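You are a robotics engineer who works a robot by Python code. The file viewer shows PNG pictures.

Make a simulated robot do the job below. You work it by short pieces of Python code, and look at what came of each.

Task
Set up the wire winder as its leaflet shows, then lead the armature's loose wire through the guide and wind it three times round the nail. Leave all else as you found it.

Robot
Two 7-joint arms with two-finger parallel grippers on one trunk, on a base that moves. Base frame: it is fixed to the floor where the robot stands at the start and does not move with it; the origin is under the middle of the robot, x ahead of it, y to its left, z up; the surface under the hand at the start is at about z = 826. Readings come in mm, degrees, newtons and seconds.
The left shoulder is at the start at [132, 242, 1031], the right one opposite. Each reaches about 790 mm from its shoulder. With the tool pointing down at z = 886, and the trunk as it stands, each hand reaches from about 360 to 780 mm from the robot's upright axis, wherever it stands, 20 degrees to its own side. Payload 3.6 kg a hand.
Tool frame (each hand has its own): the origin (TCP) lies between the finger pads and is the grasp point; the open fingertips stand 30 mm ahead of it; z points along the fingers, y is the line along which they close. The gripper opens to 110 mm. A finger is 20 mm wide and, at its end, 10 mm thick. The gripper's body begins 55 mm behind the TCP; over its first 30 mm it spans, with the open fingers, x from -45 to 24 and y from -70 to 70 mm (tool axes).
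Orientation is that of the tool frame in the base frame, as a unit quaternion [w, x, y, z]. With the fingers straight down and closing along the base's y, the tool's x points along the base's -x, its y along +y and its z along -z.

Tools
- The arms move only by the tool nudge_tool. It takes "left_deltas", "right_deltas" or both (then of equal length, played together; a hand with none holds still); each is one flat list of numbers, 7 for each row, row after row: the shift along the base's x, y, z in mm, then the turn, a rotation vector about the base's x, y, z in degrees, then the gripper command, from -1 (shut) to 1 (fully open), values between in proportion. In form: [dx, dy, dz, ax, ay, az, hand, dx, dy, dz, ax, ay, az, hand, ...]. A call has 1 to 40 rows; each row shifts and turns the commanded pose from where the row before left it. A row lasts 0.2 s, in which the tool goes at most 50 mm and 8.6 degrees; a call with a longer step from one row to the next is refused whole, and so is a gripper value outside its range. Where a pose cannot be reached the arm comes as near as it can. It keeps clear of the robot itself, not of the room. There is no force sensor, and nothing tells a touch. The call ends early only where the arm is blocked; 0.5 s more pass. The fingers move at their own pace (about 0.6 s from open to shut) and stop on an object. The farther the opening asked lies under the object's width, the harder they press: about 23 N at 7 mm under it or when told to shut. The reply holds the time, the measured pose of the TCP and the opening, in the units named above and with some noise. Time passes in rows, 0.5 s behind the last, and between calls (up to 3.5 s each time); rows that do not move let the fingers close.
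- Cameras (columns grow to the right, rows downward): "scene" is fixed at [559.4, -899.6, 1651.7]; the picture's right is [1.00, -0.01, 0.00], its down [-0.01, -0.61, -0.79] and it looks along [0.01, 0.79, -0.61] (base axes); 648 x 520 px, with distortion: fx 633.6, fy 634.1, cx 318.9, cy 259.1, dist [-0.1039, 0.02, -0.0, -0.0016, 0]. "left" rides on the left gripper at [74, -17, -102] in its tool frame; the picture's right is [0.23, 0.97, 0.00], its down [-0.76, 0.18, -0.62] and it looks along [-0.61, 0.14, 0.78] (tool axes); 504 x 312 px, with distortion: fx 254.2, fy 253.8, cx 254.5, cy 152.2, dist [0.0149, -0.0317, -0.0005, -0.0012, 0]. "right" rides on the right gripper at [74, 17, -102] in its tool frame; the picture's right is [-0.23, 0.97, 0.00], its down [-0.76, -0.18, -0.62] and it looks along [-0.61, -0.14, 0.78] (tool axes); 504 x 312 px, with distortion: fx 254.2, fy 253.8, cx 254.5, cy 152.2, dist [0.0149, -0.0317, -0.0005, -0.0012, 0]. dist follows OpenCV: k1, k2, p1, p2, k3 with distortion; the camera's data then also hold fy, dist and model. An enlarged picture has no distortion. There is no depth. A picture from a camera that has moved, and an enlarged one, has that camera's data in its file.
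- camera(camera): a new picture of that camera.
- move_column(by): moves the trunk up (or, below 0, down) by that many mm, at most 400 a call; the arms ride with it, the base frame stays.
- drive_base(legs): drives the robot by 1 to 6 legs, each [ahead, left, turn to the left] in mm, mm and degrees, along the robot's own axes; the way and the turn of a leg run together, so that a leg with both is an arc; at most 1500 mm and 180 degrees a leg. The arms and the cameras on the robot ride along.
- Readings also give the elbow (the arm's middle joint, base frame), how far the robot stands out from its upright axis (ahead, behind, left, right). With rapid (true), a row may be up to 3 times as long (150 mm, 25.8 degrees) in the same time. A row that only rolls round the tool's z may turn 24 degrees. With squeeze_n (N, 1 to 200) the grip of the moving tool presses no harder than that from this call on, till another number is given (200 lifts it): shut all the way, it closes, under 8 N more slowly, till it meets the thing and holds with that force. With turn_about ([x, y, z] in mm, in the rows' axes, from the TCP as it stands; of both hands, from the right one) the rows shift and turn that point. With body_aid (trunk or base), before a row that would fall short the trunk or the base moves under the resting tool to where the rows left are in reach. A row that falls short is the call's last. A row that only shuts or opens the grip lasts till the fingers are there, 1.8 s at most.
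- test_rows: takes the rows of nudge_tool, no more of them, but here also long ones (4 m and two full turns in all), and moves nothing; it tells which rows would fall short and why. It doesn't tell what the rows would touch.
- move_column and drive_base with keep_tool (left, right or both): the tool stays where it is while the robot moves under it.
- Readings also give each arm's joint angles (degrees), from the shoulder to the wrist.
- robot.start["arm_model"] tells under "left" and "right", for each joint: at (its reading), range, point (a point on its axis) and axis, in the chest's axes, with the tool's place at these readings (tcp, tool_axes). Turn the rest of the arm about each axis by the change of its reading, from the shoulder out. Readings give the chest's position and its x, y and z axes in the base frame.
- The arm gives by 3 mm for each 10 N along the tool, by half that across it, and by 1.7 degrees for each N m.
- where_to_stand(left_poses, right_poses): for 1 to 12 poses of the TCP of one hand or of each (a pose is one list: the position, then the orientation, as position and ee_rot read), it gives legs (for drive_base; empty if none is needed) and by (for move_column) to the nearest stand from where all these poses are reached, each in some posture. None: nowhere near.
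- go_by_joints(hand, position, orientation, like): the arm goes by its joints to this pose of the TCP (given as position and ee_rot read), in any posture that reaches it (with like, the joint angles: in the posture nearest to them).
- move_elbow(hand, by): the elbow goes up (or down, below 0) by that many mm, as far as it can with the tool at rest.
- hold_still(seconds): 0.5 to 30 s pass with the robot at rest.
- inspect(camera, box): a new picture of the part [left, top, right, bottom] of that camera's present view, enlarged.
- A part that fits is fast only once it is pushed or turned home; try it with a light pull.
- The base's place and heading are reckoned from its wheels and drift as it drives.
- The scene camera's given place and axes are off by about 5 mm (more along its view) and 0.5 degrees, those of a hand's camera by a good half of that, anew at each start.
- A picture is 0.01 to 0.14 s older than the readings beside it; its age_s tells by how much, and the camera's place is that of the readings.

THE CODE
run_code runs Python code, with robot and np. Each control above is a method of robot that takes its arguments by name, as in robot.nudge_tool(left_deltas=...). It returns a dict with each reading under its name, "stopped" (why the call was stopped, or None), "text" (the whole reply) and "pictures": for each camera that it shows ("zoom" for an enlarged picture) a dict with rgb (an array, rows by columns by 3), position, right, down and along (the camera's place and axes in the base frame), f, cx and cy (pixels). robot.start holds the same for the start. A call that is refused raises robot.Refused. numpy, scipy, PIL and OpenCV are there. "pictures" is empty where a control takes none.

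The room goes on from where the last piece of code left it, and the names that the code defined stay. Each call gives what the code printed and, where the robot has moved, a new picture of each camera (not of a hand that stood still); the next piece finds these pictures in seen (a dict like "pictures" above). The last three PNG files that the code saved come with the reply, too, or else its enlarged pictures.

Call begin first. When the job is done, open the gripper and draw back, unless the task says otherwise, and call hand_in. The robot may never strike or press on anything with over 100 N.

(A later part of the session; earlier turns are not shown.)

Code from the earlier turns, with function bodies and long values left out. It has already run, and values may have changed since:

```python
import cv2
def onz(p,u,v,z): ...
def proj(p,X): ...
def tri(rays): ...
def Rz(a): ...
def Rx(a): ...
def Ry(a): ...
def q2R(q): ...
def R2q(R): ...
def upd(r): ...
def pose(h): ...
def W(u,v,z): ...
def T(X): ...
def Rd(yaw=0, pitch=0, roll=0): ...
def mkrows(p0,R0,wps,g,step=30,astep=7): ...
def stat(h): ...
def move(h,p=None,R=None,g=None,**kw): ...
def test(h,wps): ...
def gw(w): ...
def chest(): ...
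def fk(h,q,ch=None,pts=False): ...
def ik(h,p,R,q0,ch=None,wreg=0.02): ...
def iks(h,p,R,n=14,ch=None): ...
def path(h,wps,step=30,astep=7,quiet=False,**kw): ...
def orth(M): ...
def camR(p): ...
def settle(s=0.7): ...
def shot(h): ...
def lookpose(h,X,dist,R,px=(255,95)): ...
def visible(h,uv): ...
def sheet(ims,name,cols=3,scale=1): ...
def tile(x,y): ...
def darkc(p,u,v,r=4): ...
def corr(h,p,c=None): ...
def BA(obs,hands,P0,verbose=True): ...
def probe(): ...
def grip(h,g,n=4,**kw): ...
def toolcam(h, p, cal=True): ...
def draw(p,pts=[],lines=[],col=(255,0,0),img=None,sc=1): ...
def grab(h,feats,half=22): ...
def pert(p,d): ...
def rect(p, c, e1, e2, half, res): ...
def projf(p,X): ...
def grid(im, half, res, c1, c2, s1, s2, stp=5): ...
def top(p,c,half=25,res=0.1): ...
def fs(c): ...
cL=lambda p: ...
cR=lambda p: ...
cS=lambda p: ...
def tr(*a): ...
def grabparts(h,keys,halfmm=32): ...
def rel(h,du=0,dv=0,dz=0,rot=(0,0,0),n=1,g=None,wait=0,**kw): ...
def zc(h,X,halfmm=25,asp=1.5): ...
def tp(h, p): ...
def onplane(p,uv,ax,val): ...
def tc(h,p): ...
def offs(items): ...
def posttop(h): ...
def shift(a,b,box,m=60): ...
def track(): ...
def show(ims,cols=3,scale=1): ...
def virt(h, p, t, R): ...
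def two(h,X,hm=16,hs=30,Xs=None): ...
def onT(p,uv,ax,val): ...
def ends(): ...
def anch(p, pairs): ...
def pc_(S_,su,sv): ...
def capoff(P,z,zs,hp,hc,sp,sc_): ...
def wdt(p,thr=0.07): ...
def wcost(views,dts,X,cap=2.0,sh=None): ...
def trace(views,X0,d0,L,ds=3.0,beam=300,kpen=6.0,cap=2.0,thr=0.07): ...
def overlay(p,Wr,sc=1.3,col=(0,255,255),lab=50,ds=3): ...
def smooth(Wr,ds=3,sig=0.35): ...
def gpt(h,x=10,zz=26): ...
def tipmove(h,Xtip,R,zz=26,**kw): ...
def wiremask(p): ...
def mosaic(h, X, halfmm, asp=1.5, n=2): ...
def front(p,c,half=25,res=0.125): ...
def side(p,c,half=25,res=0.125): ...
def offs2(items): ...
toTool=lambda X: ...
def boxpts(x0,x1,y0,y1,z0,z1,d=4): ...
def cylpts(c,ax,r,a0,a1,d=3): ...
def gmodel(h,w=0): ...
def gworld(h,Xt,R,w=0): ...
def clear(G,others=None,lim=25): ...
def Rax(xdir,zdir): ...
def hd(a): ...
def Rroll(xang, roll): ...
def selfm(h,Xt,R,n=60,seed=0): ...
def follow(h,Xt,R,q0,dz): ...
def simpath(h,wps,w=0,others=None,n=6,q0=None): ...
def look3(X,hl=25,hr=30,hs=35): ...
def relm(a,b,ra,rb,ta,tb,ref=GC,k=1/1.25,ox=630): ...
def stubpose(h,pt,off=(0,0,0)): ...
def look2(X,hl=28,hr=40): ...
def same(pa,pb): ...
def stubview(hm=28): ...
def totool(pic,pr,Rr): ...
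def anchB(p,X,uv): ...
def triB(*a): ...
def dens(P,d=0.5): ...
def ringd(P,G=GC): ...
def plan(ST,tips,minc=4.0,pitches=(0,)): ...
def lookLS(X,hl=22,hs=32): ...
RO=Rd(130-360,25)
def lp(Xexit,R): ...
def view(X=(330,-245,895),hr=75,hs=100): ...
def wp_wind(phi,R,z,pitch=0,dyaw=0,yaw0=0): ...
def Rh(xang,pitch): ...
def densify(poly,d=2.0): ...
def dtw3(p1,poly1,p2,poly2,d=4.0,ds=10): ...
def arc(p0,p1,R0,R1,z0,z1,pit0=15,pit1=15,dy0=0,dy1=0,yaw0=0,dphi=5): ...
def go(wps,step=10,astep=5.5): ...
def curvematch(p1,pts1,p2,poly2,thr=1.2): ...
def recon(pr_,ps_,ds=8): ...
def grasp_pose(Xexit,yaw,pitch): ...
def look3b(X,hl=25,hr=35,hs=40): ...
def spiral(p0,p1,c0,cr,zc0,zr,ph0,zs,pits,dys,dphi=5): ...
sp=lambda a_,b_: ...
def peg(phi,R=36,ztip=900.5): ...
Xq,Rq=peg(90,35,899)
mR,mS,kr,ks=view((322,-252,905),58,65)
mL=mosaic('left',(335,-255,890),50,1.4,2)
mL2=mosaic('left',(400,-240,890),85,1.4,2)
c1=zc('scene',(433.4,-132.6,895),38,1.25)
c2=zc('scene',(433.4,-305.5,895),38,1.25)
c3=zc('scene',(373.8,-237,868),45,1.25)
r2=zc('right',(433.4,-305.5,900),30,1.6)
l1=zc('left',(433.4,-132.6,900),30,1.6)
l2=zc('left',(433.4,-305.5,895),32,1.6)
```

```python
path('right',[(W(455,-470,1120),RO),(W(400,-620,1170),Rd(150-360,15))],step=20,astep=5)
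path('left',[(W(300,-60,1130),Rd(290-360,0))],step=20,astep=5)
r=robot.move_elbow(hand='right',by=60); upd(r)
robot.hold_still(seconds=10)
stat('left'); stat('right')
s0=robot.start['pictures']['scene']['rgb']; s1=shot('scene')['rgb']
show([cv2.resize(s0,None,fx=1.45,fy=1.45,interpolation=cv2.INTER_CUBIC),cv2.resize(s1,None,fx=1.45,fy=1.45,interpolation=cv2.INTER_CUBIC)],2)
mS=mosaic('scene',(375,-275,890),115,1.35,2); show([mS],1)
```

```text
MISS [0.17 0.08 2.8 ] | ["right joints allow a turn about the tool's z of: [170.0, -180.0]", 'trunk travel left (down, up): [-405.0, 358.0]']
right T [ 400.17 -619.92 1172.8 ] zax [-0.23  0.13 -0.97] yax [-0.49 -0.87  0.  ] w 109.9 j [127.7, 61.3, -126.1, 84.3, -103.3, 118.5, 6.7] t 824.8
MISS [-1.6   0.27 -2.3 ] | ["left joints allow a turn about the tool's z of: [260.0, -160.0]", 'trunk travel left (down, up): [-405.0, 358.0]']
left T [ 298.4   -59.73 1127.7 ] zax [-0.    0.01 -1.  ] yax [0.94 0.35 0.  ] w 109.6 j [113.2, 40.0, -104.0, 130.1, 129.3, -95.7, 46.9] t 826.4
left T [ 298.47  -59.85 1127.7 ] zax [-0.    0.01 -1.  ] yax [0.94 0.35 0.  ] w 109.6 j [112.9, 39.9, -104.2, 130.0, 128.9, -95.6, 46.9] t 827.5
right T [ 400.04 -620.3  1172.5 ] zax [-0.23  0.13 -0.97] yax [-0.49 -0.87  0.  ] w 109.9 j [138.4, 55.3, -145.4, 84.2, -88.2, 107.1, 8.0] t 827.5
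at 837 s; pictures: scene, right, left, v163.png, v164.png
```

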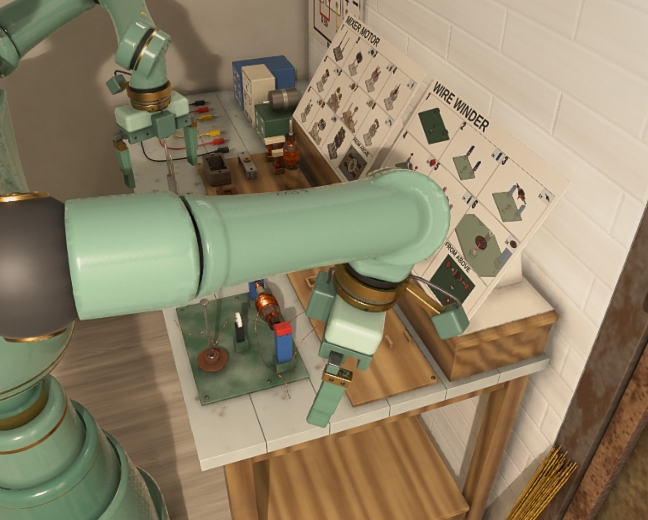

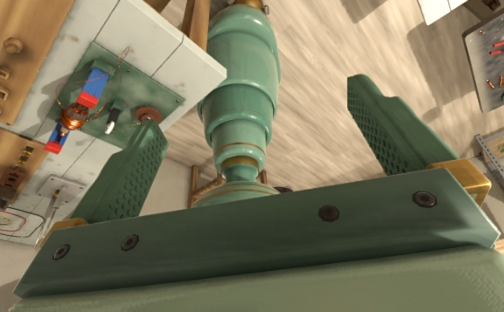

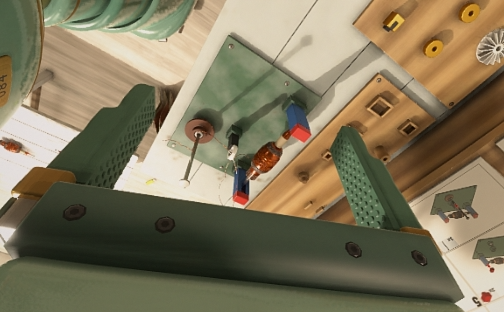

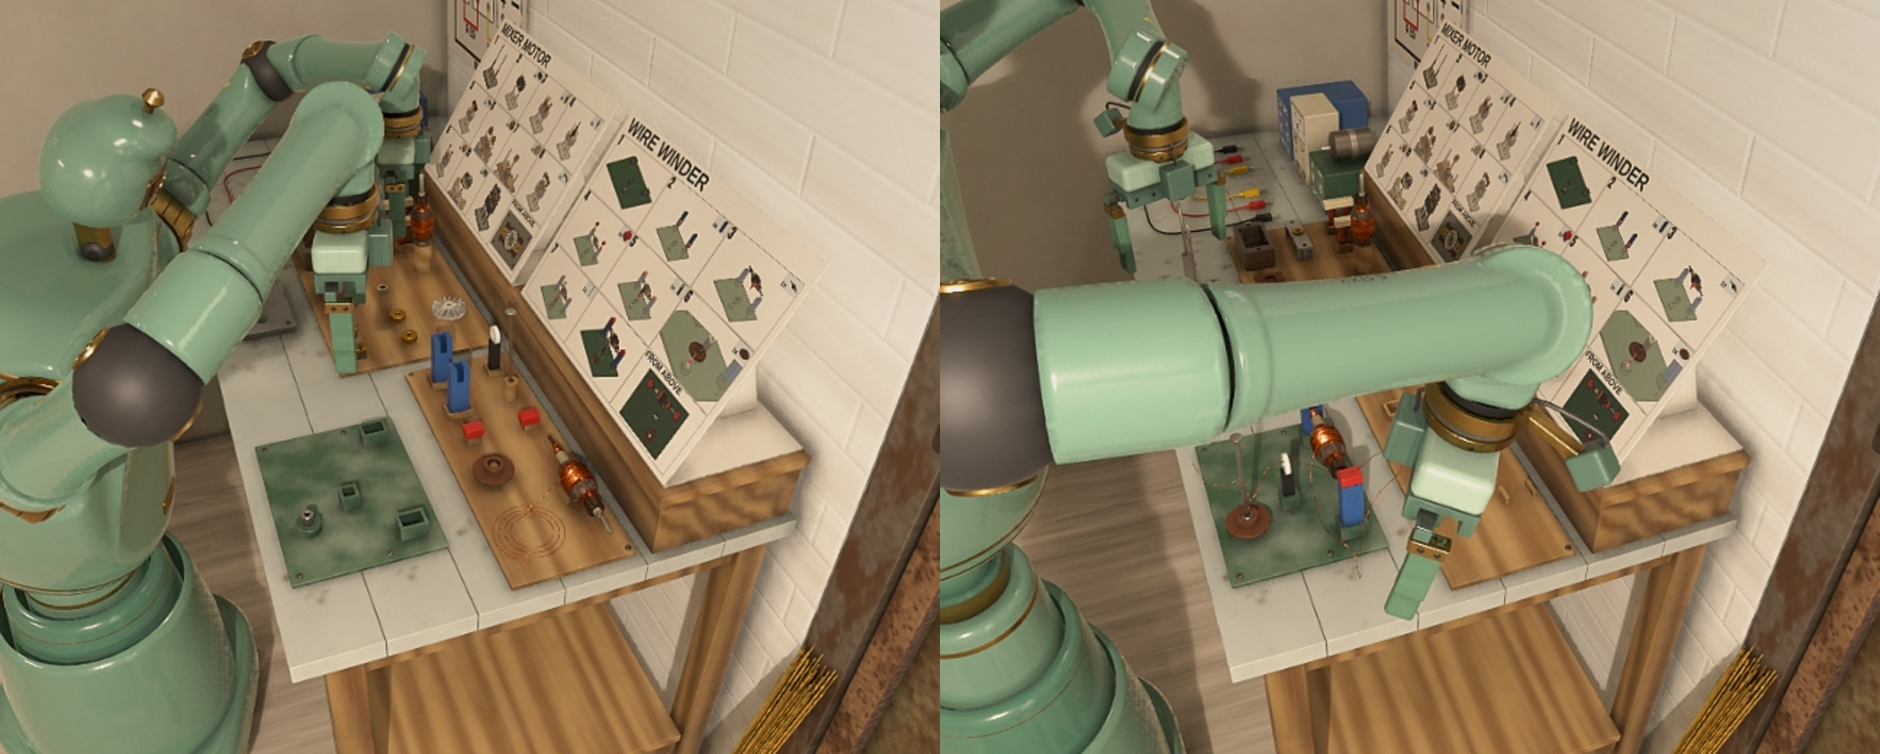

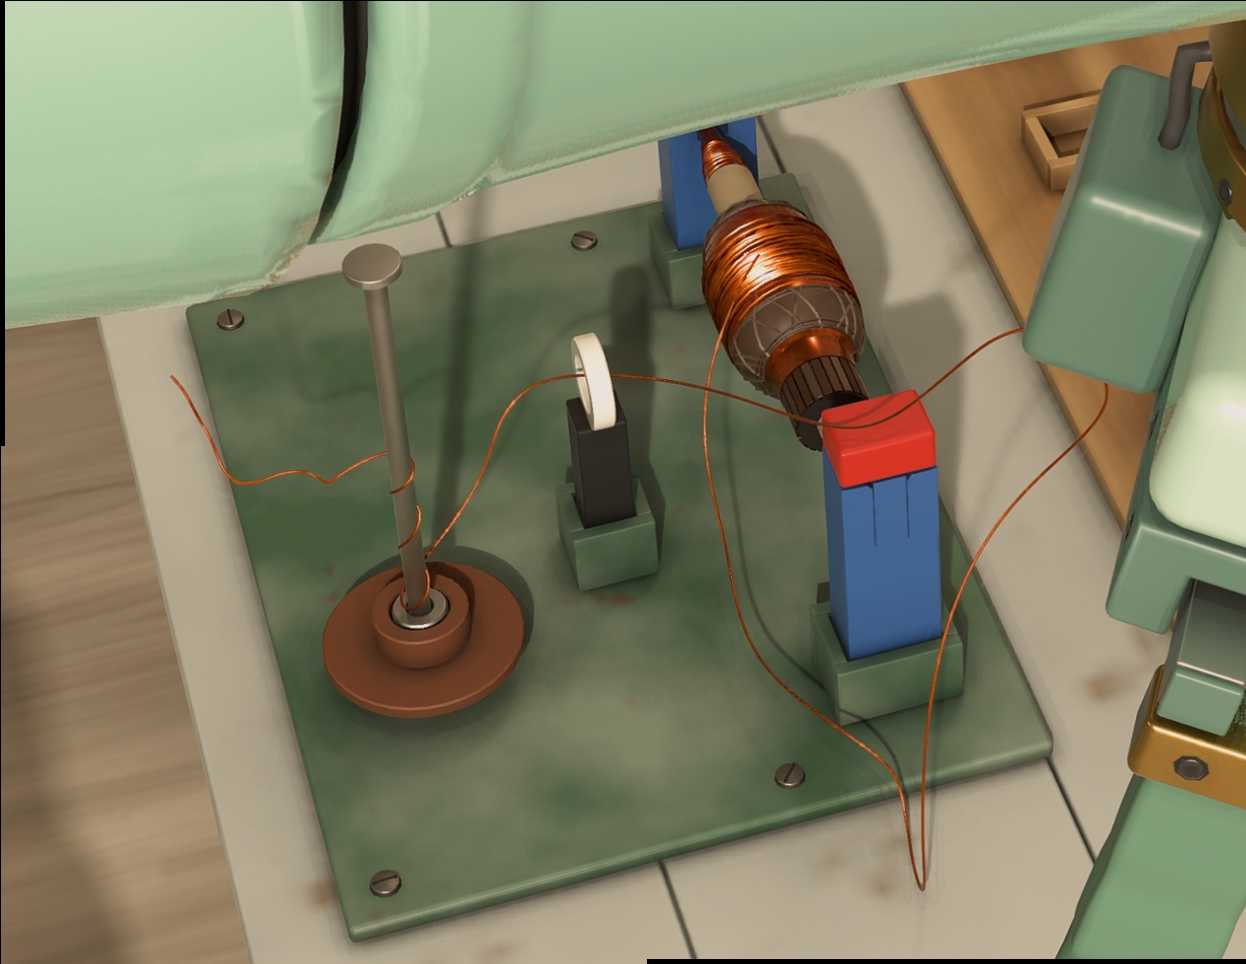

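Request:
hand_in()

```text
Handed in.
```

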